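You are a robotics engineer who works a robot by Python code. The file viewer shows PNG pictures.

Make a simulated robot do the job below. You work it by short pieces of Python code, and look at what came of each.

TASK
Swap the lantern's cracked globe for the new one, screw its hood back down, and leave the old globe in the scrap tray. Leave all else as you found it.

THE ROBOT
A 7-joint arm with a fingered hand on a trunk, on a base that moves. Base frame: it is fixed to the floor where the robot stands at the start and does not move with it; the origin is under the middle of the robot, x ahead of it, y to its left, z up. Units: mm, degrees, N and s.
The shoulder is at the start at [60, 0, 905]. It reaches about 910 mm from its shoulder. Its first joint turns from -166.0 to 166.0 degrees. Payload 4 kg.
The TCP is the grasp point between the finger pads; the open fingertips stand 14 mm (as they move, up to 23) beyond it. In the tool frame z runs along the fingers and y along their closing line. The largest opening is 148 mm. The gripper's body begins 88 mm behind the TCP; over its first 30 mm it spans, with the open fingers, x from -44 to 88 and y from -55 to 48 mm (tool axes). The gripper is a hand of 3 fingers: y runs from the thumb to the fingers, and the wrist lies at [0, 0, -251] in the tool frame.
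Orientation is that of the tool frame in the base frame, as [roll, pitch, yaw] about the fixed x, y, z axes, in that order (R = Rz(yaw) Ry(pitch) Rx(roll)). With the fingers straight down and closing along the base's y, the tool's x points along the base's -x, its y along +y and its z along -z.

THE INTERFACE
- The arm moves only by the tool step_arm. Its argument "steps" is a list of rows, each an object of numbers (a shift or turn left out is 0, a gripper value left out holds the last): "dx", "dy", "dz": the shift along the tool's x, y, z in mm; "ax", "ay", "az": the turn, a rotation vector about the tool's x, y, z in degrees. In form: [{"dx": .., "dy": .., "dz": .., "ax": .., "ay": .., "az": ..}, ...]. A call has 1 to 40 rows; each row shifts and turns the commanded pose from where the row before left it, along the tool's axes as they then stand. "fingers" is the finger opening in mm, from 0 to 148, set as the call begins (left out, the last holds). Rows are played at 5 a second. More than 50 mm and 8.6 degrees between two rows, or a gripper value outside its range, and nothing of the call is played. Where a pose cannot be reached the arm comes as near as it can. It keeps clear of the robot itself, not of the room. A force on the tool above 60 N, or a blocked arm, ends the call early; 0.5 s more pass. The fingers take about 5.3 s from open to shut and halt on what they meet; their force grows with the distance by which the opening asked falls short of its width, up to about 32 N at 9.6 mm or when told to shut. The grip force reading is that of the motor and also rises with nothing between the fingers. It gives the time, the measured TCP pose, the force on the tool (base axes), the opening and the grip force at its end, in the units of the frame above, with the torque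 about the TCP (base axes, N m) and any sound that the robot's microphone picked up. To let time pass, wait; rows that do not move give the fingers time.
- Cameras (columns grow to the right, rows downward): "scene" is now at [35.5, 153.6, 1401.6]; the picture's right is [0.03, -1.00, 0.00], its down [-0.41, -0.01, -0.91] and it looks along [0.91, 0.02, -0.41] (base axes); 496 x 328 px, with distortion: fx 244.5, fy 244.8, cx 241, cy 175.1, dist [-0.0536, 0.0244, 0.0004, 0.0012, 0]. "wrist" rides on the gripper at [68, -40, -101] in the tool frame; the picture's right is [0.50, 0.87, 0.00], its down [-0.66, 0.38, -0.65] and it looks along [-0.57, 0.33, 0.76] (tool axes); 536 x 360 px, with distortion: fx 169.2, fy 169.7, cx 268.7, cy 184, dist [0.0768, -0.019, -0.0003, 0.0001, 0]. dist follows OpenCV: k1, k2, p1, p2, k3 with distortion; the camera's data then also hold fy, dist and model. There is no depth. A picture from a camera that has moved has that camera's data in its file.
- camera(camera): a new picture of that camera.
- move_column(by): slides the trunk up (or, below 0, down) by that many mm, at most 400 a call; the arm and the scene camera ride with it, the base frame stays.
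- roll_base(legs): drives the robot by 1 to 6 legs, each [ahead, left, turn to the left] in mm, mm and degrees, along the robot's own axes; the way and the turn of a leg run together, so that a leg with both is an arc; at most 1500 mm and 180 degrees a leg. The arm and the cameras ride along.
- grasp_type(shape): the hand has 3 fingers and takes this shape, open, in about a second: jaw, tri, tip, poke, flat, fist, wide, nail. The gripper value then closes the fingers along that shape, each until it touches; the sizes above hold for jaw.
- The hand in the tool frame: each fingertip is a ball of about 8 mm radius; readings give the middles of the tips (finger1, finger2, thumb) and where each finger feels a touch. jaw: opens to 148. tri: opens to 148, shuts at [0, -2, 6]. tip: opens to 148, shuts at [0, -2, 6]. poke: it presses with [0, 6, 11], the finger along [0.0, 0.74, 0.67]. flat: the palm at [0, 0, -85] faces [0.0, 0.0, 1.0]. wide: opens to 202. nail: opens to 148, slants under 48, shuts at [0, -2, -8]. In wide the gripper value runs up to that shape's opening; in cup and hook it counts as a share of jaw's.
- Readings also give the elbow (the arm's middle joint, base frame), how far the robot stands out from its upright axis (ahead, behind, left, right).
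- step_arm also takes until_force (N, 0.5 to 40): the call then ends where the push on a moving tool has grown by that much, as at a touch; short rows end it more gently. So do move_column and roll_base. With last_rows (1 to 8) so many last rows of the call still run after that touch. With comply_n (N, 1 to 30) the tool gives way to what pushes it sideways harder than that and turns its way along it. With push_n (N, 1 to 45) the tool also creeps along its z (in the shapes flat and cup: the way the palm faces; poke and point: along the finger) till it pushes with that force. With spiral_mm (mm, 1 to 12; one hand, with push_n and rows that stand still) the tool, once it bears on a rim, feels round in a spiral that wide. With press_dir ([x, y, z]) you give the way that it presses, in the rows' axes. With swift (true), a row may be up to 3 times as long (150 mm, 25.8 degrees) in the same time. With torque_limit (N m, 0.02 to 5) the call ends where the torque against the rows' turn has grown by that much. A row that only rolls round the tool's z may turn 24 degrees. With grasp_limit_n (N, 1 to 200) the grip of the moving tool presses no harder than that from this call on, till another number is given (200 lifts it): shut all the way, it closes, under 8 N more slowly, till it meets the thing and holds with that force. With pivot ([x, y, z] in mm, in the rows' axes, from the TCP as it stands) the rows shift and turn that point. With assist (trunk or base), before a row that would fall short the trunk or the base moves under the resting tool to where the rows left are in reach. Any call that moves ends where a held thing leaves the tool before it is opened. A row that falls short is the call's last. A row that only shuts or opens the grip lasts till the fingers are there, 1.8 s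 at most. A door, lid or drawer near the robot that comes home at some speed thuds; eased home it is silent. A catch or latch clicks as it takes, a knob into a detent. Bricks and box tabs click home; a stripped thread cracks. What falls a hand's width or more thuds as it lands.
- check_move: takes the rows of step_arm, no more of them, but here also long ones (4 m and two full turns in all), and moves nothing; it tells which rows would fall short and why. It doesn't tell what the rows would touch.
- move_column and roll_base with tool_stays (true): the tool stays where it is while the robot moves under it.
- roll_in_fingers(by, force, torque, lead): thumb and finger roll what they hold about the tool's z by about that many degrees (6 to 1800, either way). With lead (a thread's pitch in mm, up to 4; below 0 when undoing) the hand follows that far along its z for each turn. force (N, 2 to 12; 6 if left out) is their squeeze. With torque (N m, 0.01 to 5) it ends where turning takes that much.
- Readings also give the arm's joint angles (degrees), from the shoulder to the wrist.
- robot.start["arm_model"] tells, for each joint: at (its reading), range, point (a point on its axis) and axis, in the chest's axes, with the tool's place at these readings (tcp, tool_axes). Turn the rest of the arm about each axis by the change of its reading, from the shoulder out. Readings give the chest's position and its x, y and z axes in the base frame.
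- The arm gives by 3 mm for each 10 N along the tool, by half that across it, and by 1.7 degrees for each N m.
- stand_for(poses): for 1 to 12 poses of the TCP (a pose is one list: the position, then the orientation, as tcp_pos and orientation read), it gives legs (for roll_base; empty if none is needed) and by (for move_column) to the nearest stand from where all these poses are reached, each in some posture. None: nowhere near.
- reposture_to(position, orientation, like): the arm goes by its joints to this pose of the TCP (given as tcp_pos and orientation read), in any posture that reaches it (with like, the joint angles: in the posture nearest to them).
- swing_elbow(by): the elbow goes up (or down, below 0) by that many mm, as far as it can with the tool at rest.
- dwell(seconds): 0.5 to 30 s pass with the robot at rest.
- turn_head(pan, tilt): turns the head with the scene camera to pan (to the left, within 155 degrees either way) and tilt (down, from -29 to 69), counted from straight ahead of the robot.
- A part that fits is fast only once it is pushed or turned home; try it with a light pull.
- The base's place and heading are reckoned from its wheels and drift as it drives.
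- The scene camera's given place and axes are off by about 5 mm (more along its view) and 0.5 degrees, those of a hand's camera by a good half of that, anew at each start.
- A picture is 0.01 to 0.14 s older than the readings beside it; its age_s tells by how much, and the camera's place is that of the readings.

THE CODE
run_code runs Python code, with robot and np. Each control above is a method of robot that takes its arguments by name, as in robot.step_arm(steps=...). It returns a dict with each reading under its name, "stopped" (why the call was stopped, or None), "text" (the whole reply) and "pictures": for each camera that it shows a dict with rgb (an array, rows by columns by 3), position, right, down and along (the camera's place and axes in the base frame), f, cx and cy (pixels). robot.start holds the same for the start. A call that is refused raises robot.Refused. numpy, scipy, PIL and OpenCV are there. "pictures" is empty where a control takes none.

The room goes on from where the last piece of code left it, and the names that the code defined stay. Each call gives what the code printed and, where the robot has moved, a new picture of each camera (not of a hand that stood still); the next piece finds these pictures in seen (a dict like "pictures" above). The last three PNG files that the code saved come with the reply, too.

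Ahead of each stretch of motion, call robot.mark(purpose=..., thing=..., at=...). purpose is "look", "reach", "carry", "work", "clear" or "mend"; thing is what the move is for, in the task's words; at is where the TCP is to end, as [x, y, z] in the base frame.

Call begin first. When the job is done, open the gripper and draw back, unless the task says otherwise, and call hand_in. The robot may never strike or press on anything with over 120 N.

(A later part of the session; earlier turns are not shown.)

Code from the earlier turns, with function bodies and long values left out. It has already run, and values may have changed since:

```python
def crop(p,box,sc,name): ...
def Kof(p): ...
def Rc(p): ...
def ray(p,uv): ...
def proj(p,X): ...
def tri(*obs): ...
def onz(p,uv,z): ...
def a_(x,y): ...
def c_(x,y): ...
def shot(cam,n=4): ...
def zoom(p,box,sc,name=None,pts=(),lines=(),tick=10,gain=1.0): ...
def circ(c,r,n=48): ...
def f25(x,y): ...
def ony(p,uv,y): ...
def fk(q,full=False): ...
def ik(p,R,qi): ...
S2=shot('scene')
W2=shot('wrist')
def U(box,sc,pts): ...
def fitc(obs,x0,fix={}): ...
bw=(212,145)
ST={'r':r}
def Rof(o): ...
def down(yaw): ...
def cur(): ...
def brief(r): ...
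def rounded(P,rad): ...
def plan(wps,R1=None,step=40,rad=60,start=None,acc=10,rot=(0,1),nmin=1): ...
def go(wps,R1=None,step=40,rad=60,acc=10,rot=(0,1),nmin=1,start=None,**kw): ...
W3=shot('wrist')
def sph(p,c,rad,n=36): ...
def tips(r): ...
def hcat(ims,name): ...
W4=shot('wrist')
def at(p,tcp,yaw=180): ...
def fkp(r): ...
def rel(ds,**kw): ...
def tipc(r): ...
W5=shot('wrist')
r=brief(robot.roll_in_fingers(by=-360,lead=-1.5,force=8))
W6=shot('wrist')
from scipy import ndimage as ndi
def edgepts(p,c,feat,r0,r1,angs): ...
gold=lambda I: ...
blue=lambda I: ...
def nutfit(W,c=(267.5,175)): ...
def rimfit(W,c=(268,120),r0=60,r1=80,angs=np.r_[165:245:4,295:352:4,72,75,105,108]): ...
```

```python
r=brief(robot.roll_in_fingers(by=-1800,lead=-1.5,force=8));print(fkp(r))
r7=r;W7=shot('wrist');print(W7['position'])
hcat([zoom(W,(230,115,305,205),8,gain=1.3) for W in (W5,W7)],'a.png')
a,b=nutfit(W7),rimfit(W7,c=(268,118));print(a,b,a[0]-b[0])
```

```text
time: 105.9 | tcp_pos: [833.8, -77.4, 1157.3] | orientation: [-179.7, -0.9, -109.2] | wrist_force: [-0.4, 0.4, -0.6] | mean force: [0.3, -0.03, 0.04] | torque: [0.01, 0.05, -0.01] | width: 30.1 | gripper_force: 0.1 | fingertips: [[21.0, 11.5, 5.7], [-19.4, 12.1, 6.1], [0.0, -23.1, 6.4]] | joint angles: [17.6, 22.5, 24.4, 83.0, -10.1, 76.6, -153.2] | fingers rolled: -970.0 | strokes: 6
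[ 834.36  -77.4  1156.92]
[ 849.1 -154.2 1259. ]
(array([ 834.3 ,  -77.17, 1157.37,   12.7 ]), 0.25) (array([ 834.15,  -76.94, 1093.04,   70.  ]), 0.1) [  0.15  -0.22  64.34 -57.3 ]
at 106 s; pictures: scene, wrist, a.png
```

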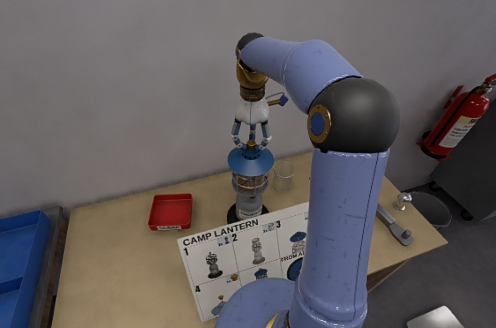

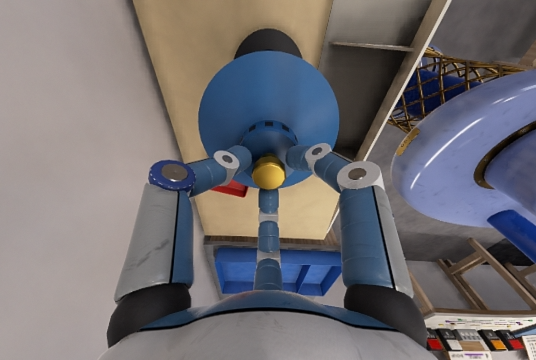

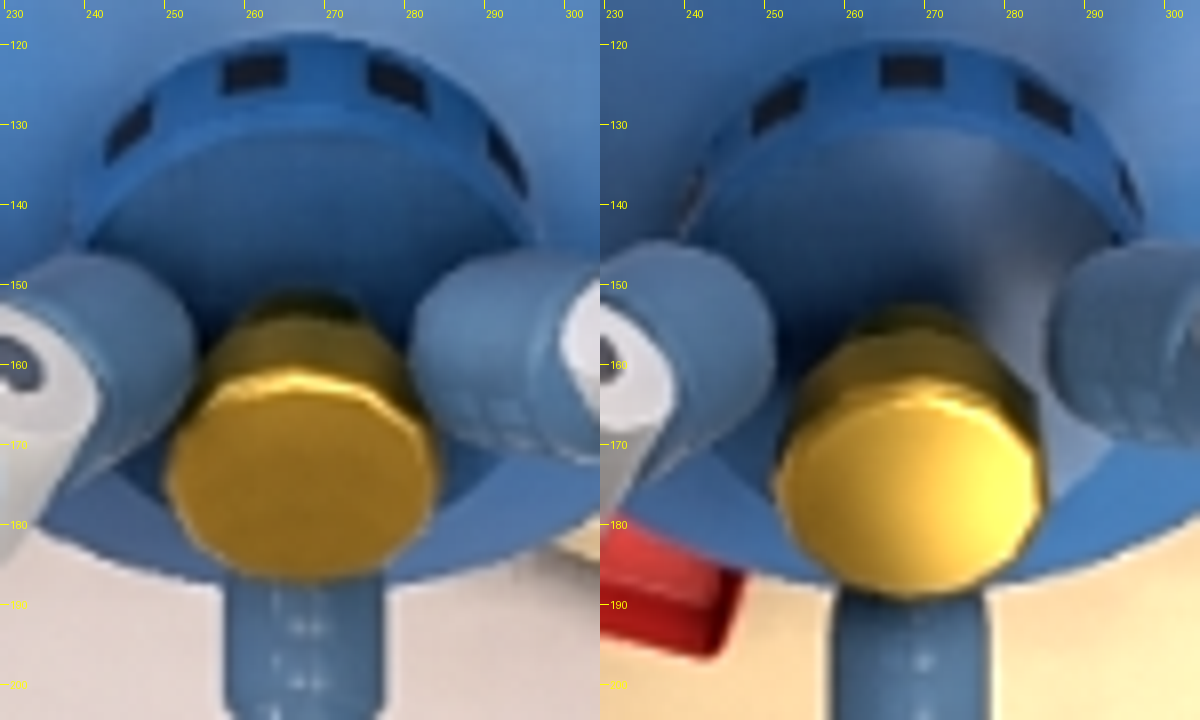

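```python
print(r7['stopped']);print(r7['text'])
S7=shot('scene',8);hcat([zoom(S,(230,128,272,170),14,gain=1.4) for S in (S2,S7)],'a.png')
```

```text
None
time: 105.9
tcp_pos: [833.8, -77.4, 1157.3]
orientation: [-179.7, -0.9, -109.2]
wrist_force: [-0.4, 0.4, -0.6]
mean force: [0.3, -0.03, 0.04]
torque: [0.01, 0.05, -0.01]
width: 30.1
gripper_force: 0.1
shape: tip
fingertips: [[21.0, 11.5, 5.7], [-19.4, 12.1, 6.1], [0.0, -23.1, 6.4]]
joint angles: [17.6, 22.5, 24.4, 83.0, -10.1, 76.6, -153.2]
elbow: [511.8, -110.7, 1449.2]
trunk travel left (down, up): [-585.0, 5.0]
robot x, y, heading: [296.4, -80.4, 0.1]
stands out: [603.0, 326.0, 323.0, 295.0]
chest position: [296.5, -75.6, 1149.5]
chest axes: [[1.0, -0.0003, -0.0001], [0.0003, 1.0, -0.0001], [0.0001, 0.0001, 1.0]]
head pan, tilt: [-12.0, 48.0]
fingers rolled: -970.0
strokes: 6
at 106 s; pictures: a.png
```

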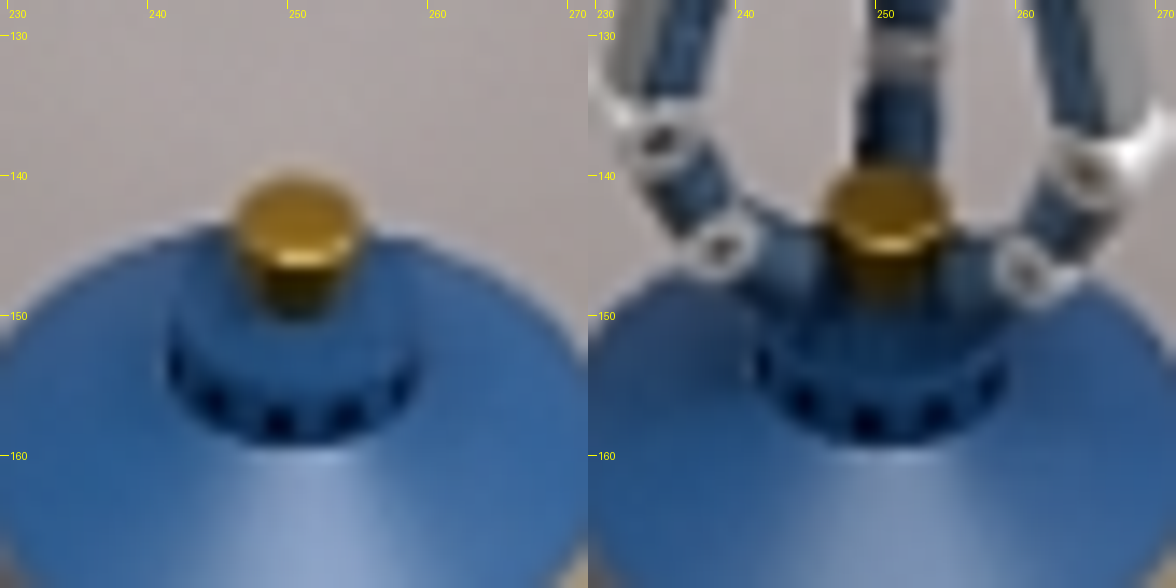

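```python
r=brief(robot.roll_in_fingers(by=-1800,lead=-1.1,force=8));print(fkp(r),r['stopped'])
r8=r;W8=shot('wrist');print(W8['position']);S8=shot('scene',8)
hcat([zoom(W,(230,115,305,205),8,gain=1.3) for W in (W5,W8)],'a.png')
hcat([zoom(S,(230,128,272,170),14,gain=1.4) for S in (S2,S8)],'b.png')
a,b=nutfit(W8),rimfit(W8,c=(268,118));print(a,b,a[0]-b[0])
```

```text
time: 119.9 | tcp_pos: [833.4, -77.1, 1161.6] | orientation: [-179.7, -0.7, -109.1] | wrist_force: [0.3, 0.4, 0.3] | torque: [-0.02, -0.01, 0.01] | width: 24.2 | gripper_force: 8.0 | fingertips: [[16.4, 9.8, 4.6], [-16.3, 9.1, 5.6], [0.6, -20.0, 4.8]] | touch: [[10.6, 6.8, 5.9], [-12.6, 6.1, 4.3], [0.1, -13.5, 5.7]] | joint angles: [17.8, 22.1, 24.8, 82.8, -10.2, 77.3, -153.2] | fingers rolled: -180.0 | strokes: 2 | stopped: it has come off its thread and is still held
[ 832.33  -76.9  1161.6 ] it has come off its thread and is still held
[ 848.  -152.8 1263.7]
(array([ 834.55,  -76.02, 1161.79,   12.7 ]), 0.4) (array([ 834.66,  -77.21, 1092.57,   70.  ]), 0.12) [ -0.11   1.19  69.22 -57.3 ]
at 120 s; pictures: scene, wrist, a.png, b.png
```

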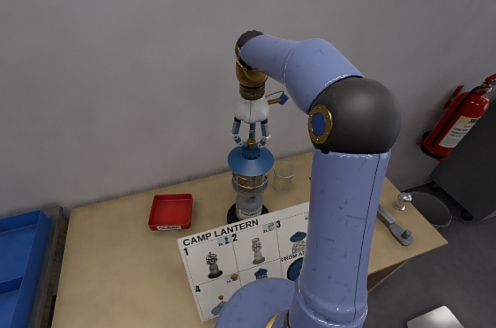

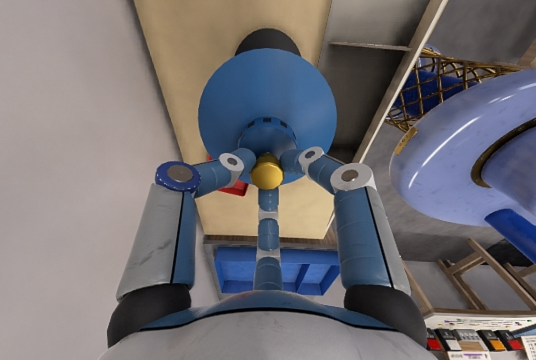

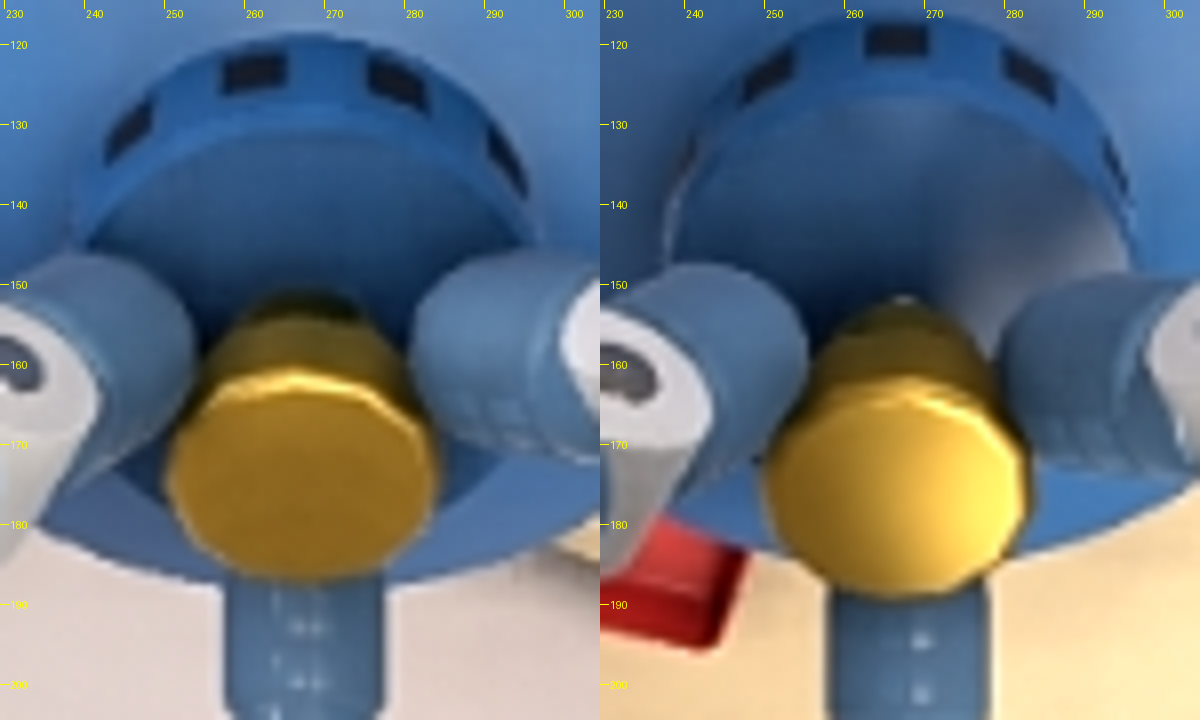

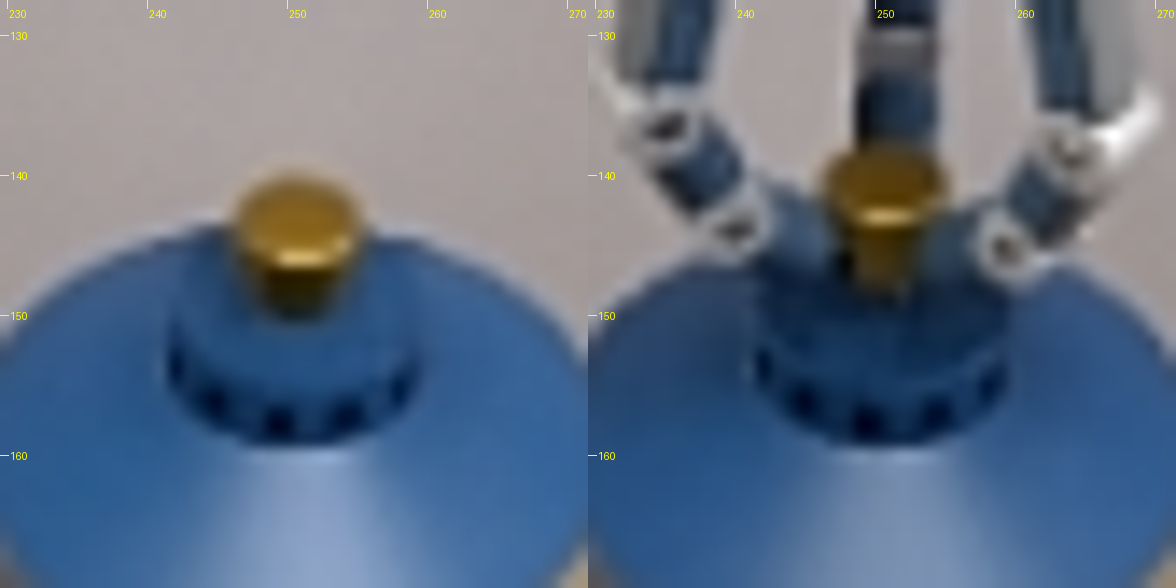

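```python
bg=(130,50)
gtop=U(bg,10,[(300,205),(400,233),(500,305),(570,410),(597,520),(540,635),(440,656),(280,580),(170,420),(153,340),(190,240)])
gbot=U(bg,10,[(520,152),(625,215),(695,320),(715,400),(690,500),(520,525),(420,445),(350,290),(405,160)])
print(fitc([(W3,gtop),(W2,U(bw,11,[(97,320),(305,350),(180,253),(215,423),(270,285),(125,268)]))],[965,-268,865,44]))
print(fitc([(W3,gbot),(W2,U(bw,11,[(190,135),(318,185),(250,291),(137,205)]))],[965,-268,760,44]))
p,R=cur()
rows=plan([p+[0,0,70],[750,-400,1160],[750,-400,815]],down(180),rad=[35,120],acc=7,rot=(0.08,0.75))
print(len(rows),ST['poses'][:9]);c=robot.check_move(steps=rows)['text'];print(c)
if c.startswith('every'):
    robot.mark(purpose="carry",thing="hood nut",at=[750,-400,782])
    r=brief(robot.step_arm(steps=rows));print(fkp(r),r['chest position'])
    r9=r;W9=shot('wrist');hcat([zoom(W,(230,115,305,205),8,gain=1.3) for W in (W5,W9)],'a.png')
```

```text
(array([ 975.28, -265.8 ,  856.85,   45.99]), 0.15)
(array([ 976.69, -266.57,  757.85,   46.22]), 0.12)
23 [[ 833.4   -77.1  1168.36]
 [ 833.4   -77.1  1181.88]
 [ 833.33  -77.36 1202.15]
 [ 829.99  -90.29 1223.91]
 [ 821.68 -122.46 1221.54]
 [ 812.24 -159.03 1213.43]
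 [ 802.8  -195.59 1205.33]
 [ 793.35 -232.15 1197.22]
 [ 783.91 -268.71 1189.11]]
every row is in reach
fingertips at the last pose, as now bent (base frame): [[732.0, -390.0, 811.0], [764.0, -391.0, 811.0], [748.0, -420.0, 810.0]]
time: 125.0 | tcp_pos: [749.3, -399.8, 815.1] | orientation: [179.9, 0.0, -179.9] | wrist_force: [0.0, 0.4, -0.6] | torque: [0.0, 0.04, 0.0] | width: 23.8 | gripper_force: 5.6 | fingertips: [[16.4, 9.8, 4.6], [-16.4, 9.9, 6.0], [0.6, -20.0, 4.8]] | touch: [[10.2, 6.9, 5.8], [-12.2, 6.3, 5.5], [-0.4, -14.1, 5.8]] | joint angles: [41.5, 55.0, 2.7, 90.9, -3.9, 34.3, -126.9] | joints allow a turn about the tool's z of: [340.0, -80.0]
[ 748.03 -399.21  815.23] [296.5, -75.7, 1149.5]
at 125 s; pictures: scene, wrist, a.png
```

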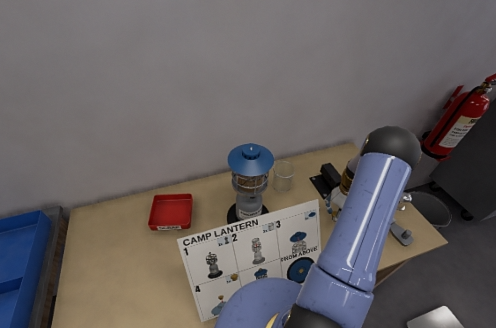

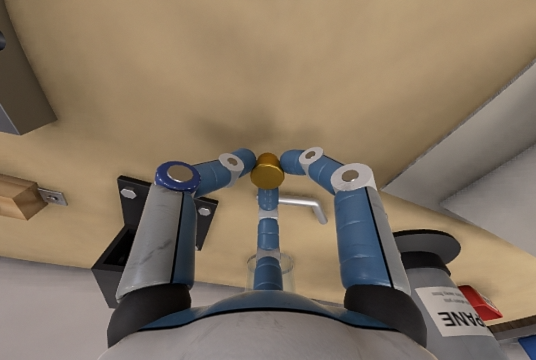

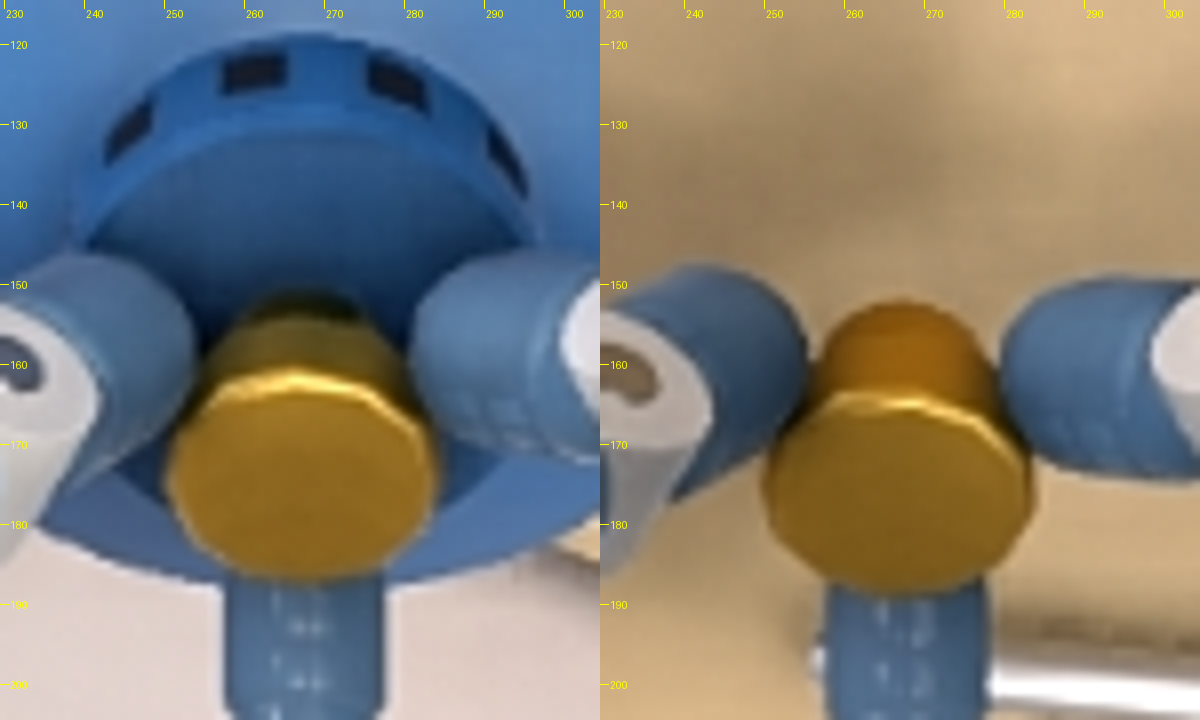

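```python
r=rel([[0,0,-5]]*5+[[0,0,-3]]+[[0,0,-1.2]]*16,until_force=1.5)
r10=r;W10=shot('wrist');hcat([zoom(W,(230,115,305,205),8,gain=1.3) for W in (W9,W10)],'a.png')
S10=shot('scene',8);zoom(S10,(220,130,300,200),14,'b.png',gain=1.4)
```

```text
time: 128.6 | tcp_pos: [748.6, -400.5, 779.8] | orientation: [-180.0, 0.0, -180.0] | wrist_force: [0.3, 0.0, 1.8] | torque: [0.02, 0.02, -0.02] | width: 26.1 | gripper_force: 5.8 | fingertips: [[16.4, 9.8, 4.6], [-15.8, 10.1, 5.4], [0.3, -19.9, 4.9]] | touch: [[11.7, 7.6, 6.4], [-11.5, 6.5, 4.8], [0.8, -13.9, 6.1]] | joint angles: [41.6, 60.0, 2.7, 88.6, -4.4, 31.5, -126.5] | joints allow a turn about the tool's z of: [340.0, -80.0] | stopped in row 16: the force on the tool changed by as much as was asked; the commanded pose now lies on the row's line, as far along as the tool got
fk [ 748.78 -400.99  779.07] [296.5, -75.7, 1149.5]
at 129 s; pictures: scene, wrist, a.png, b.png
```

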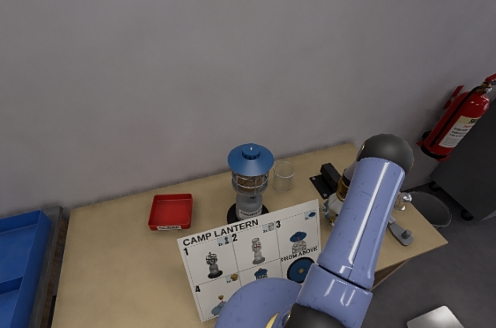

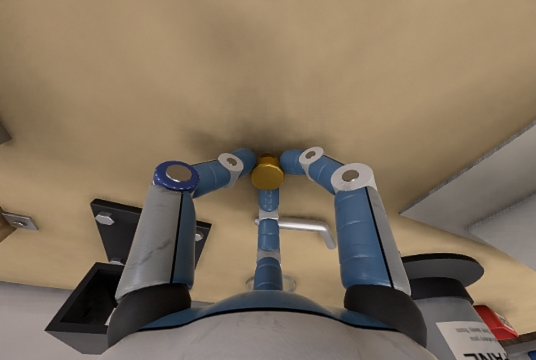

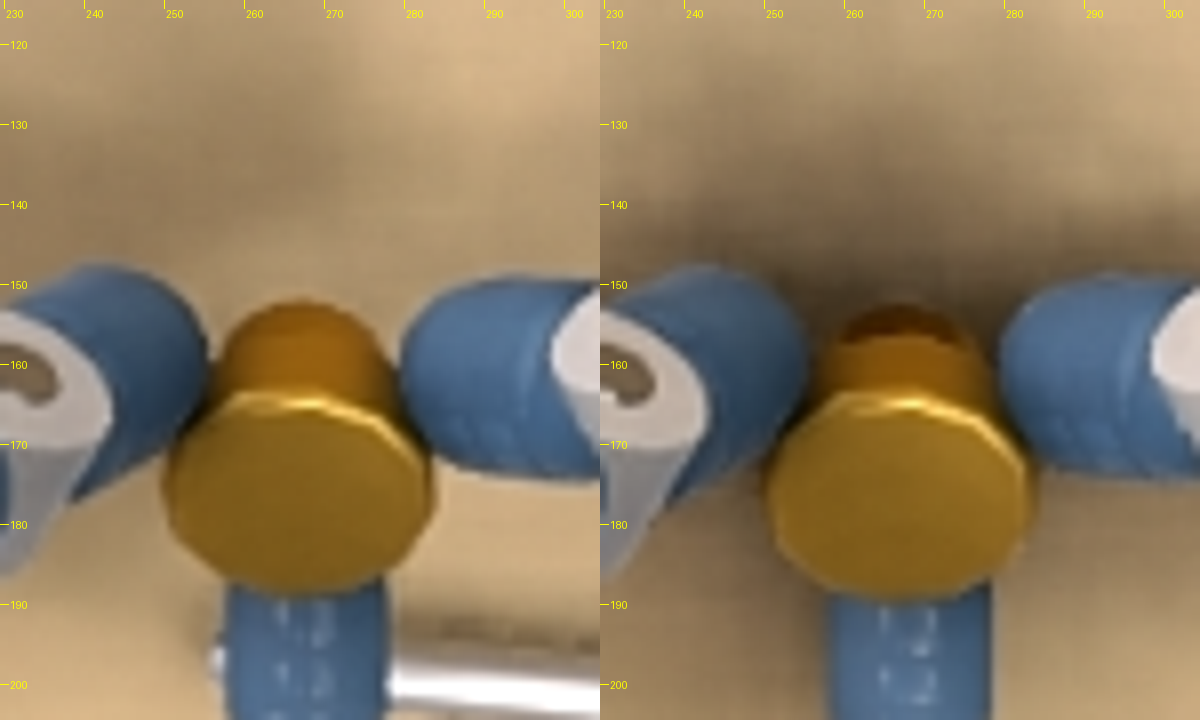

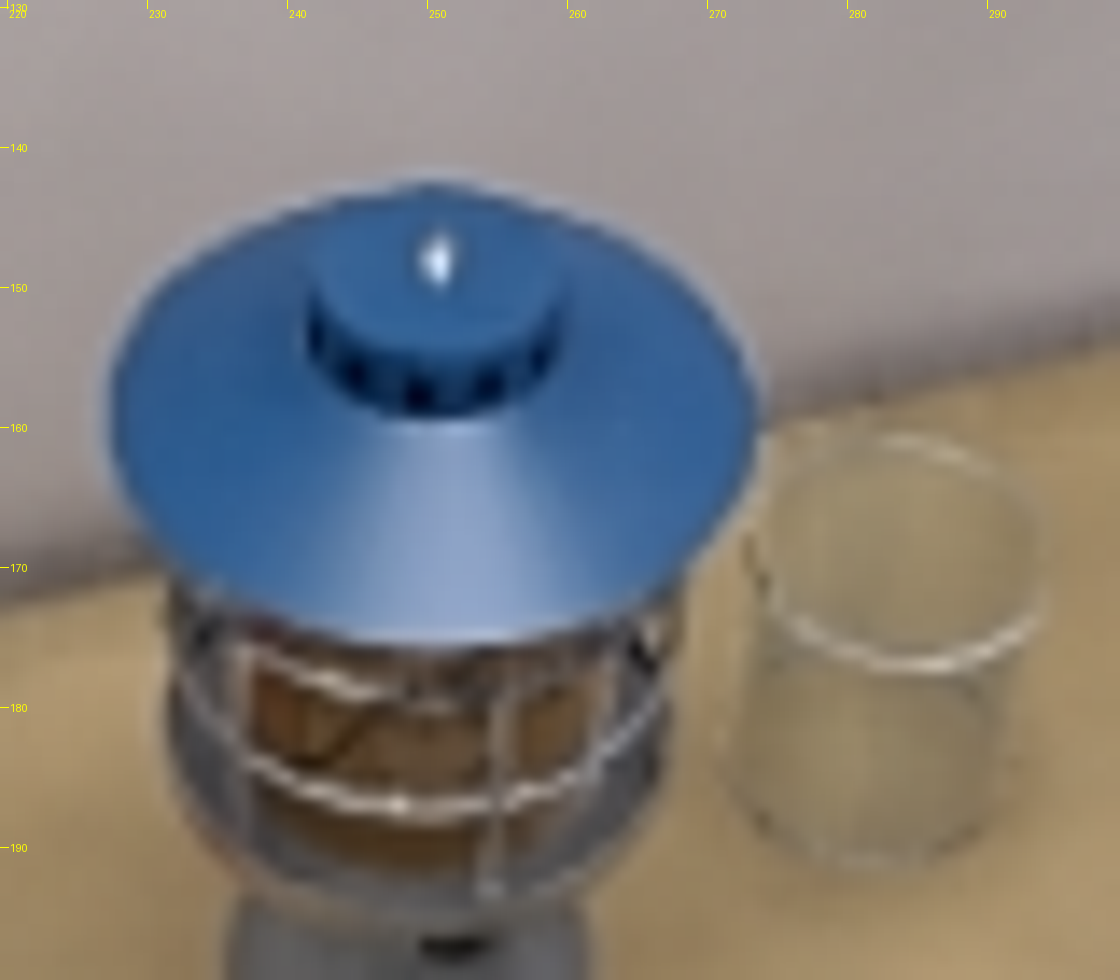

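```python
NUT=np.array([749,-400.5,779.5])
def cur():
    r=ST['r']; p=(np.array(r['tcp_pos'])+fk(np.array(r['joint angles']))[0]+np.array(r['chest position']))/2
    return p,Rof(r['orientation'])
robot.mark(purpose="clear",thing="hood nut",at=list(NUT))
r=rel([[0,0,0]],fingers=42)
W11=shot('wrist');r11=r;print(nutfit(W11))
robot.mark(purpose="reach",thing="hood",at=[834,-77,1129])
p,R=cur()
r=go([[p[0],p[1],1130],[834,-77,1260],[834,-77,1175]],down(180),rad=[140,70],acc=9,fingers=68)
r12=r;W12=shot('wrist');print(fkp(r),W12['position'])
hcat([zoom(W11,(230,115,305,205),8,gain=1.3),zoom(W12,(230,100,305,190),8,gain=1.3)],'a.png')
print(rimfit(W12,c=(268,112),r0=54,r1=74,angs=np.r_[165:245:4,295:352:4,75:106:5]))
```

```text
time: 129.9 | tcp_pos: [748.5, -400.5, 779.6] | orientation: [-180.0, 0.0, -180.0] | wrist_force: [-0.4, 0.0, 0.0] | mean force: [0.08, 0.14, 0.53] | torque: [-0.01, 0.01, 0.04] | width: 42.5 | gripper_force: 0.0 | fingertips: [[25.2, 14.4, 6.0], [-24.8, 14.7, 5.6], [0.1, -27.2, 6.7]] | joint angles: [41.6, 60.0, 2.7, 88.6, -4.4, 31.5, -126.5] | joints allow a turn about the tool's z of: [340.0, -80.0]
fk [ 748.78 -400.99  779.07] [296.5, -75.7, 1149.5]
(array([  70.96, -783.4 , 1676.69,   12.7 ]), 13.55)
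time: 134.7 | tcp_pos: [835.4, -75.6, 1172.9] | orientation: [-180.0, -0.1, -180.0] | wrist_force: [0.7, 0.5, -0.6] | torque: [0.01, 0.01, -0.02] | width: 68.5 | gripper_force: 0.0 | fingertips: [[36.0, 21.3, 6.6], [-37.5, 19.9, 6.5], [0.0, -41.5, 5.9]] | joint angles: [12.2, 21.6, 16.7, 80.2, -6.1, 79.2, -85.4] | joints allow a turn about the tool's z of: [270.0, -90.0]
[ 835.05  -76.32 1173.61] [ 767.  -115.8 1275.3]
(array([ 834.43,  -78.19, 1092.99,   70.  ]), 0.09)
at 135 s; pictures: scene, wrist, a.png
```

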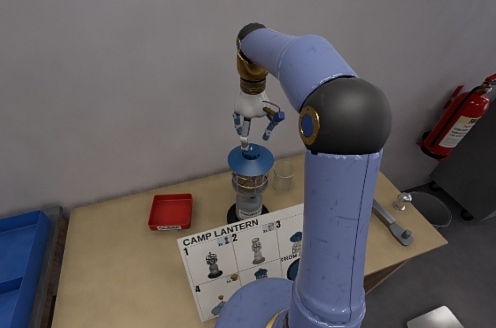

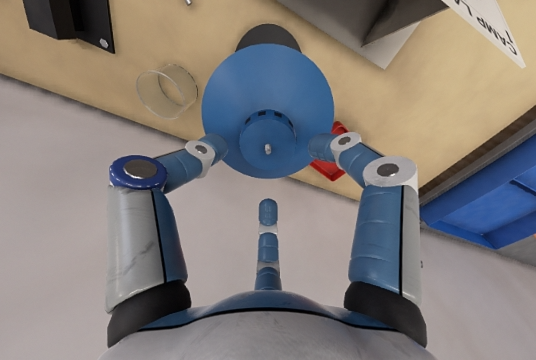

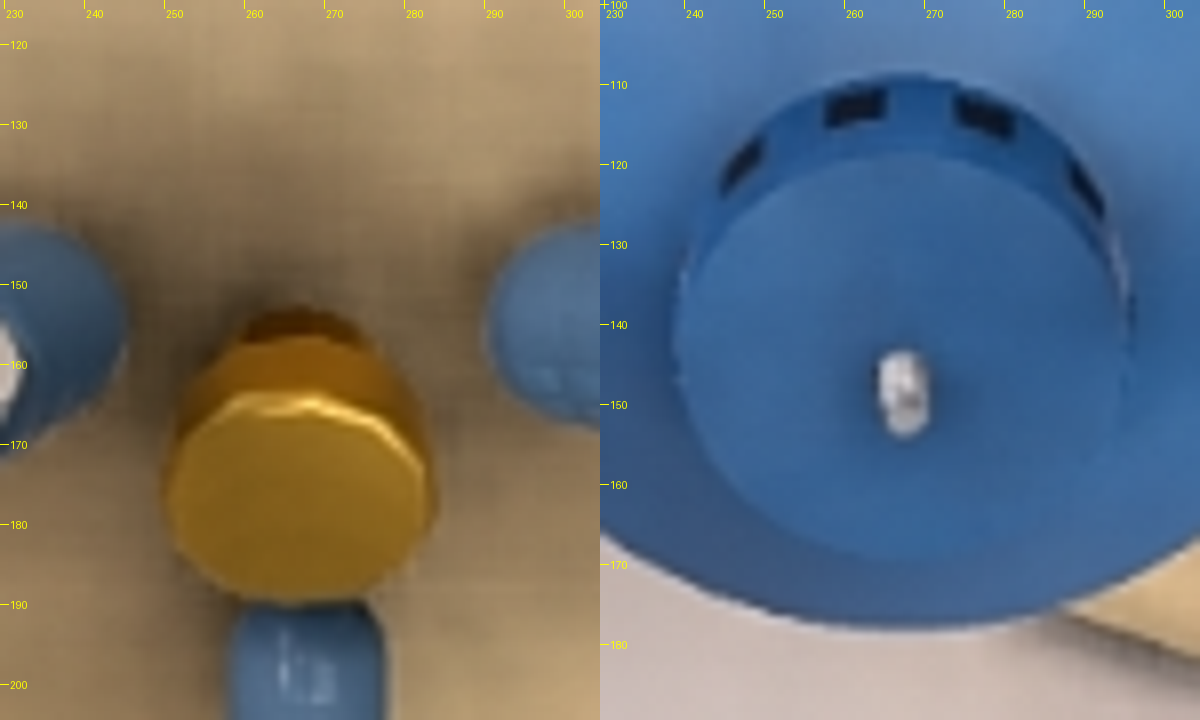

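```python
b=(230-75,100)
ctop=U(b,8,[(672,335),(1133,345),(903,152),(903,560),(750,207),(1055,207),(740,490),(1065,490)])
for z in (1130,1132,1134): print(fitc([(W12,ctop)],[834,-77,1130,26],{2:z}))
cb=U(b,8,[(903,72),(800,97),(1005,97),(720,165),(1085,165)])
print(fitc([(W12,cb)],[834,-77,1114,26],{0:834,1:-78,3:26}))
for z in (1136,1138,1140,1142): print(onz(W12,U(b,8,[(905,413)])[0],z))
p,R=cur()
r=go([[834,-77,1129.5]],down(180),step=14,acc=5)
r=rel([[0,0,0]]*2,fingers=0,grasp_limit_n=10);print(tipc(r))
r13=r;W13=shot('wrist');print(W13['position'])
zoom(W13,(180,50,360,220),6,'a.png',gain=1.3)
print(rimfit(W13,c=(268,130),r0=68,r1=90,angs=np.r_[175:245:4,295:345:4,72,75,105,108]))
```

```text
(array([ 835.81,  -77.29, 1130.  ,   26.31]), 0.53)
(array([ 834.86,  -77.82, 1132.  ,   25.95]), 0.53)
(array([ 833.91,  -78.35, 1134.  ,   25.59]), 0.53)
(array([ 834.  ,  -78.  , 1109.47,   26.  ]), 0.54)
[ 836.74  -76.43 1136.  ]
[ 835.74  -77.   1138.  ]
[ 834.73  -77.56 1140.  ]
[ 833.73  -78.13 1142.  ]
time: 136.1 | tcp_pos: [834.0, -76.4, 1130.5] | orientation: [-180.0, 0.0, -180.0] | wrist_force: [0.0, 0.0, -0.8] | torque: [-0.01, 0.0, -0.01] | width: 68.5 | gripper_force: 0.2 | fingertips: [[36.0, 21.3, 6.6], [-37.5, 19.9, 6.5], [0.0, -41.5, 5.9]] | joint angles: [12.3, 22.5, 16.4, 86.5, -6.5, 71.9, -85.1] | joints allow a turn about the tool's z of: [310.0, -130.0]
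time: 137.7 | tcp_pos: [833.9, -76.4, 1130.4] | orientation: [-180.0, 0.0, -180.0] | wrist_force: [1.5, -0.3, -0.3] | mean force: [0.11, 0.05, 0.25] | torque: [0.0, 0.01, 0.04] | width: 51.2 | gripper_force: 10.7 | fingertips: [[29.2, 16.7, 6.3], [-27.5, 15.6, 6.2], [0.3, -33.1, 5.3]] | touch: [[24.5, 14.3, 6.0], [-21.8, 12.8, 5.7], [0.3, -28.1, 6.2]] | joint angles: [12.3, 22.5, 16.5, 86.6, -6.5, 71.9, -85.1] | joints allow a turn about the tool's z of: [310.0, -130.0]
fk [ 833.88  -75.72 1130.38] [296.6, -75.6, 1149.5]
(array([ 1.17, -0.32]), np.float64(32.79258080712409))
[ 764.8 -116.8 1231.8]
(array([ 833.18,  -77.83, 1093.09,   70.  ]), 0.09)
at 138 s; pictures: scene, wrist, a.png
```

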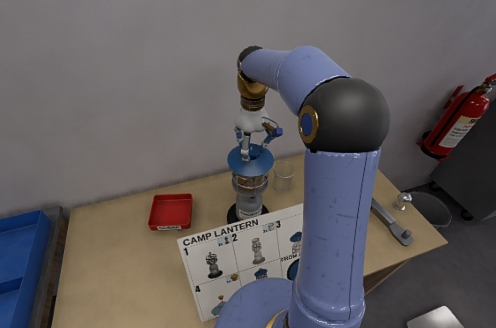

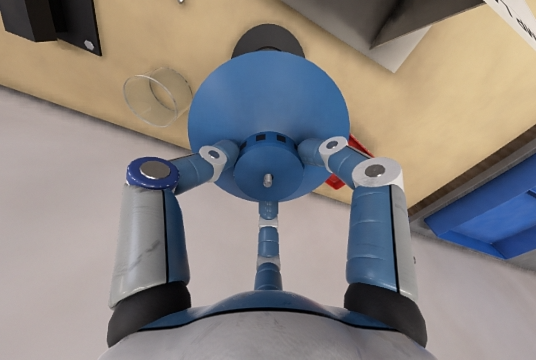

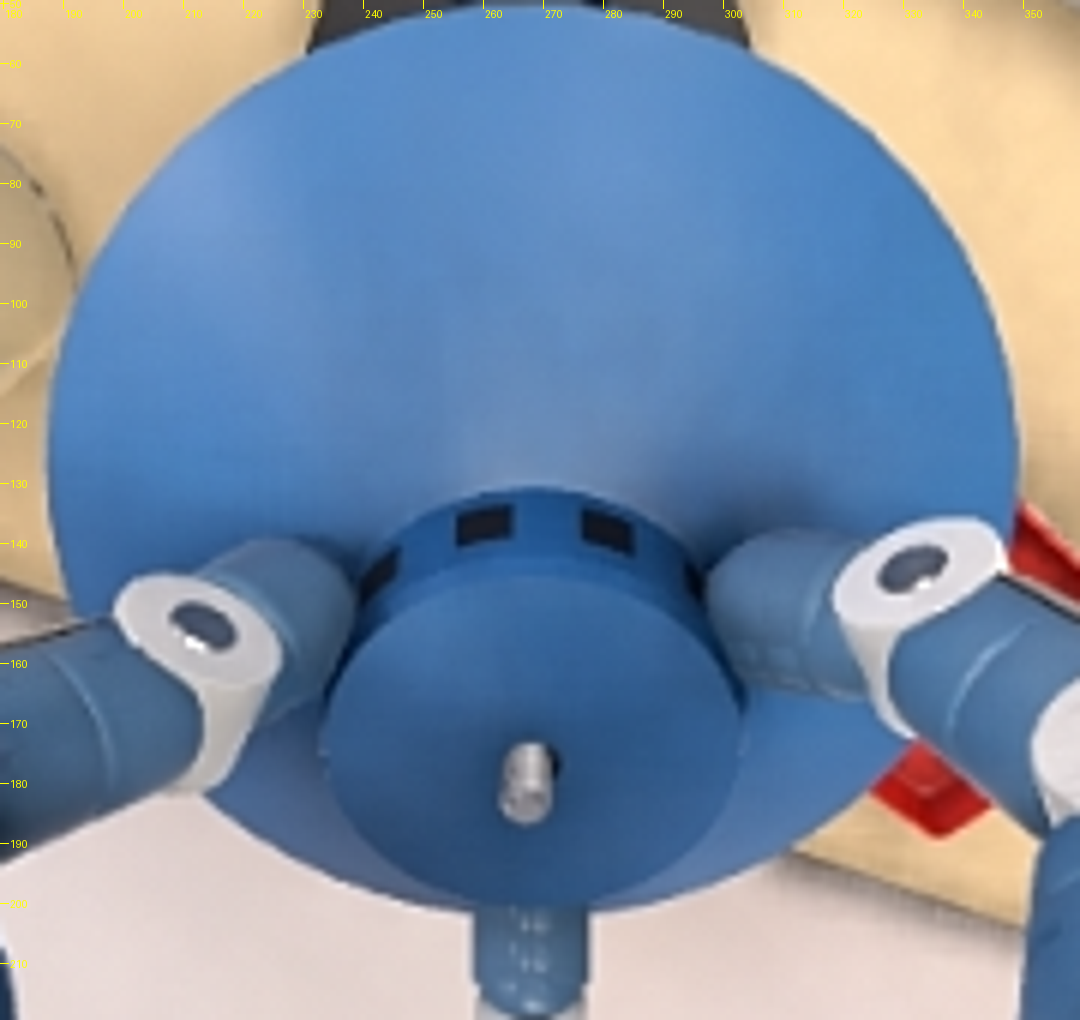

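```python
HOODTCP=np.array([833.7,-76.4,1130.4])
robot.mark(purpose="carry",thing="hood",at=[640,-470,796])
r=rel([[0,0,2],[0,0,4],[0,0,5],[0,0,5]],until_force=7)
r14=r;W14=shot('wrist',2)
if not r['stopped'] and r['width']>45:
    p,R=cur()
    rows=plan([[p[0],p[1],1250],[640,-470,1190],[640,-470,815]],down(180),rad=[40,80],acc=7)
    c=robot.check_move(steps=rows)['text'];print(c)
    if c.startswith('every'):
        r=brief(robot.step_arm(steps=rows));print(fkp(r),r['chest position'])
r15=r;W15=shot('wrist');S15=shot('scene',8)
hcat([zoom(W,(180,50,360,220),4,gain=1.3) for W in (W14,W15)],'a.png');zoom(S15,(220,130,300,200),14,'b.png',gain=1.4)
```

```text
time: 139.0 | tcp_pos: [832.8, -76.9, 1146.7] | orientation: [-180.0, 0.0, -179.9] | wrist_force: [-0.6, 0.1, -0.8] | torque: [0.0, 0.02, -0.01] | width: 51.2 | gripper_force: 9.8 | fingertips: [[28.9, 16.4, 5.2], [-27.5, 15.6, 6.2], [0.3, -33.2, 6.6]] | touch: [[24.1, 13.8, 5.8], [-23.4, 12.3, 5.5], [-0.3, -28.0, 6.2]] | joint angles: [12.3, 21.9, 16.6, 84.4, -6.3, 74.6, -85.3] | joints allow a turn about the tool's z of: [310.0, -90.0]
fk [ 834.04  -75.83 1147.55] [296.6, -75.6, 1149.5]
every row is in reach
fingertips at the last pose, as now bent (base frame): [[610.0, -454.0, 811.0], [666.0, -455.0, 810.0], [639.0, -504.0, 810.0]]
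time: 144.8 | tcp_pos: [639.4, -471.3, 815.6] | orientation: [179.9, -0.1, -180.0] | wrist_force: [-0.5, -0.2, -1.4] | torque: [0.0, 0.0, 0.02] | width: 51.1 | gripper_force: 9.8 | fingertips: [[29.1, 15.9, 6.5], [-26.6, 15.2, 4.7], [0.3, -33.2, 6.6]] | touch: [[24.6, 13.3, 6.5], [-22.6, 12.9, 4.8], [-0.1, -28.6, 5.5]] | joint angles: [53.6, 52.5, -1.2, 96.7, 1.8, 30.9, -145.9] | joints allow a turn about the tool's z of: [360.0, -70.0]
[ 638.73 -471.26  815.98] [296.4, -75.5, 1150.5]
at 145 s; pictures: scene, wrist, a.png, b.png
```

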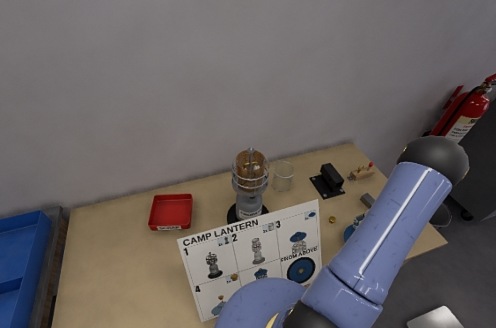

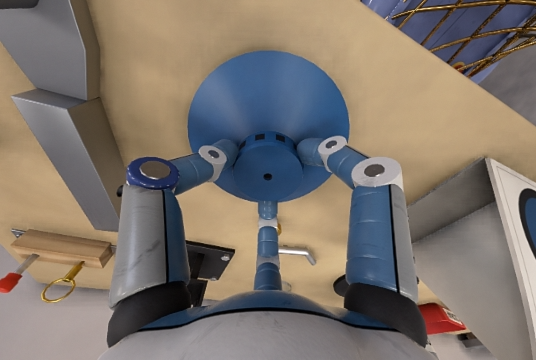

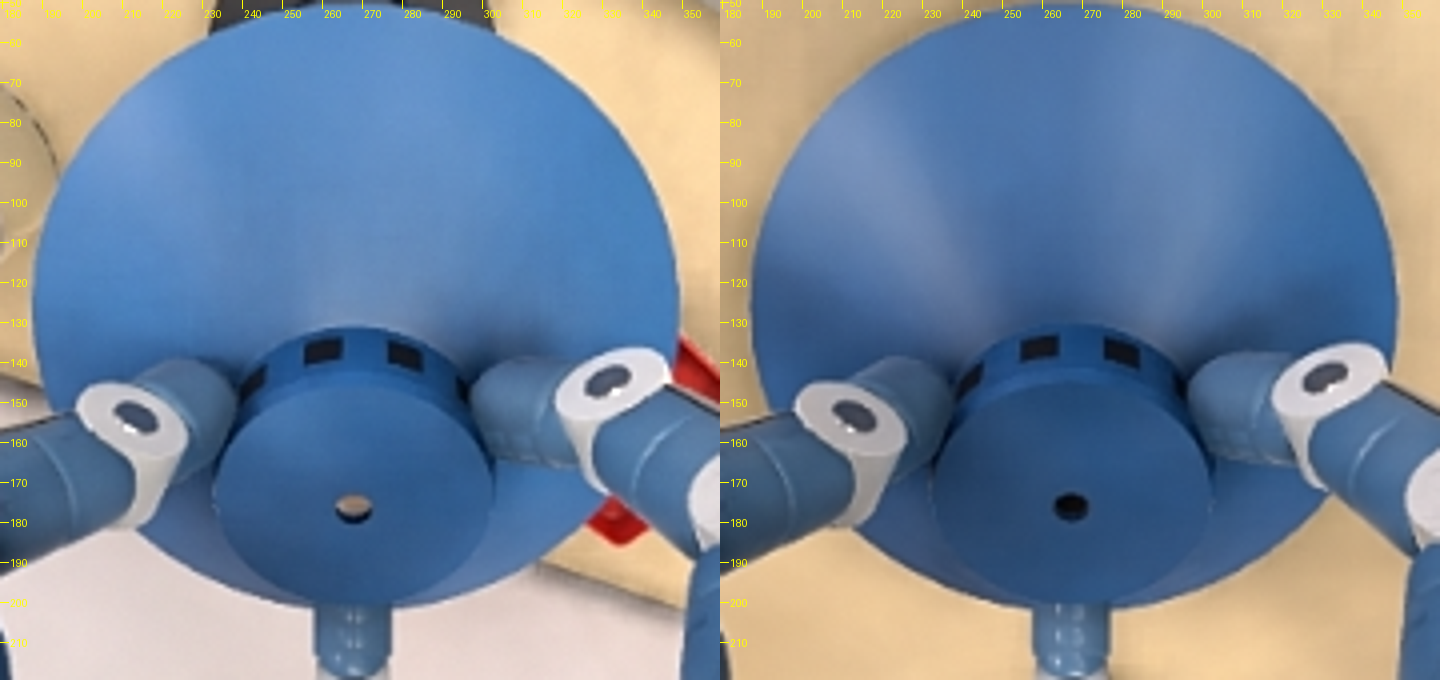

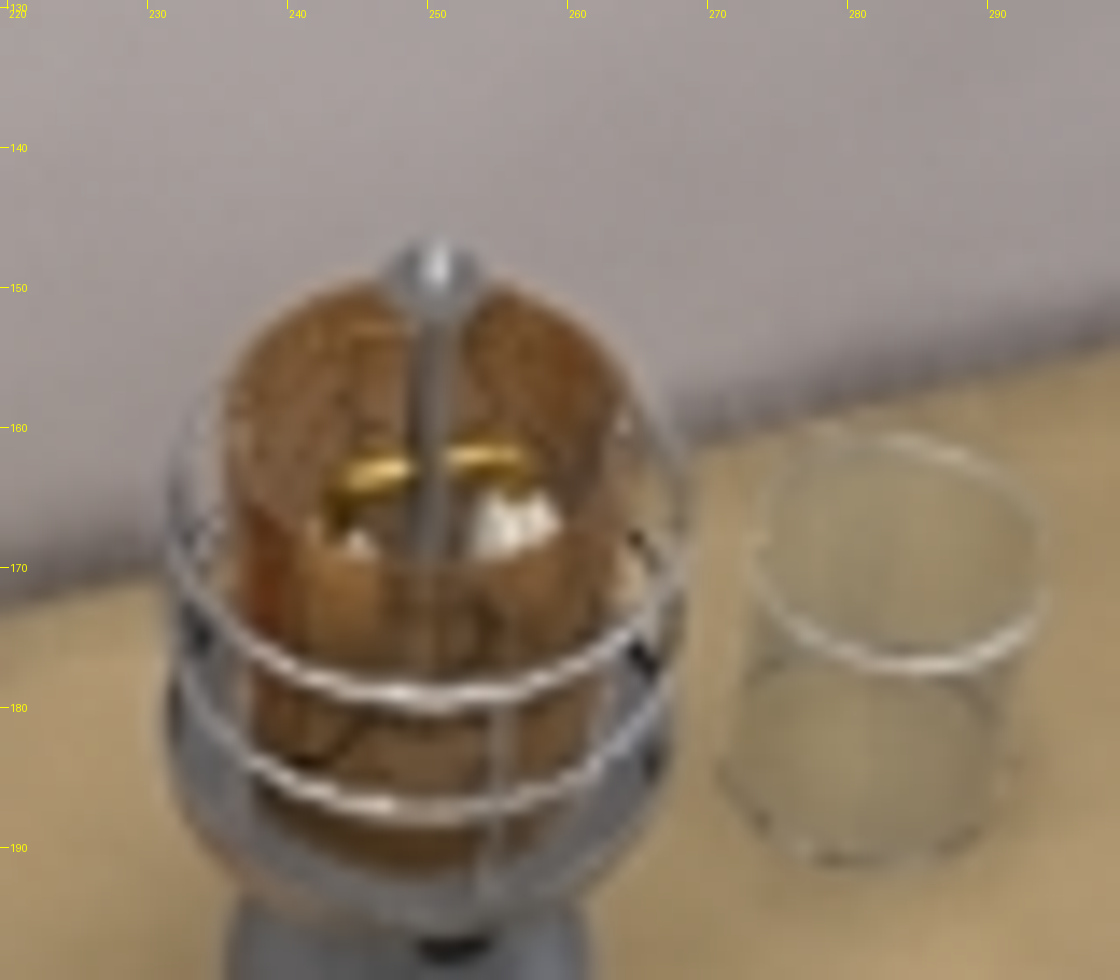

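```python
r=rel([[0,0,-5]]*2+[[0,0,-4]]+[[0,0,-1.5]]*12,until_force=2)
r16=r;W16=shot('wrist',2)
if r['stopped'] and abs(r['tcp_pos'][2]-796)<5:
    HOOD=cur()[0];print(HOOD)
    robot.mark(purpose="clear",thing="hood",at=list(HOOD))
    r=rel([[0,0,0]],fingers=68)
    W17=shot('wrist',2)
    robot.mark(purpose="reach",thing="cracked globe",at=[834,-77,1082])
    p,R=cur()
    r=go([[p[0],p[1],1150],[834,-77,1270],[834,-77,1150]],down(180),rad=[140,70],acc=9,fingers=112)
    r18=r;W18=shot('wrist');print(fkp(r),W18['position'])
    hcat([zoom(W,(180,50,360,220),4,gain=1.3) for W in (W16,W17)],'a.png')
    zoom(W18,(190,45,350,190),7,'b.png',gain=1.2)
```

```text
time: 146.9 | tcp_pos: [639.2, -470.7, 797.9] | orientation: [-180.0, 0.0, -180.0] | wrist_force: [-0.1, -1.0, -0.9] | torque: [-0.02, -0.02, -0.02] | width: 50.5 | gripper_force: 9.4 | fingertips: [[29.1, 15.9, 6.5], [-28.7, 15.1, 6.1], [0.3, -33.2, 6.6]] | touch: [[23.7, 13.2, 5.7], [-22.3, 12.9, 5.9], [-0.1, -27.7, 6.0]] | joint angles: [53.7, 55.0, -0.9, 96.0, 1.6, 29.1, -145.7] | joints allow a turn about the tool's z of: [360.0, -70.0] | stopped in row 8: the force on the tool changed by as much as was asked; the commanded pose now lies on the row's line, as far along as the tool got
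fk [ 639.31 -469.78  797.11] [296.3, -75.5, 1150.5]
[ 639.06 -470.19  797.96]
time: 148.2 | tcp_pos: [639.3, -470.8, 797.6] | orientation: [-180.0, 0.0, -180.0] | wrist_force: [0.4, -0.1, 0.2] | mean force: [0.27, 0.15, 0.12] | torque: [0.01, 0.03, 0.03] | width: 66.8 | gripper_force: 0.1 | fingertips: [[35.7, 20.6, 6.0], [-36.0, 19.8, 6.3], [0.3, -42.4, 6.2]] | joint angles: [53.7, 55.1, -0.9, 95.9, 1.6, 29.1, -145.7] | joints allow a turn about the tool's z of: [360.0, -70.0]
fk [ 639.48 -470.01  796.59] [296.3, -75.5, 1150.5]
time: 153.5 | tcp_pos: [836.7, -77.8, 1149.7] | orientation: [-180.0, -0.1, -180.0] | wrist_force: [-0.4, -0.6, -0.3] | torque: [0.02, 0.01, 0.04] | width: 111.3 | gripper_force: 0.1 | fingertips: [[55.1, 32.1, 6.8], [-54.8, 32.8, 5.6], [-0.5, -64.1, 6.5]] | joint angles: [12.8, 22.2, 17.1, 83.9, -6.5, 75.0, -85.2] | joints allow a turn about the tool's z of: [270.0, -130.0]
[ 834.98  -77.28 1148.23] [ 766.7 -116.9 1250.2]
at 154 s; pictures: scene, wrist, a.png, b.png
```

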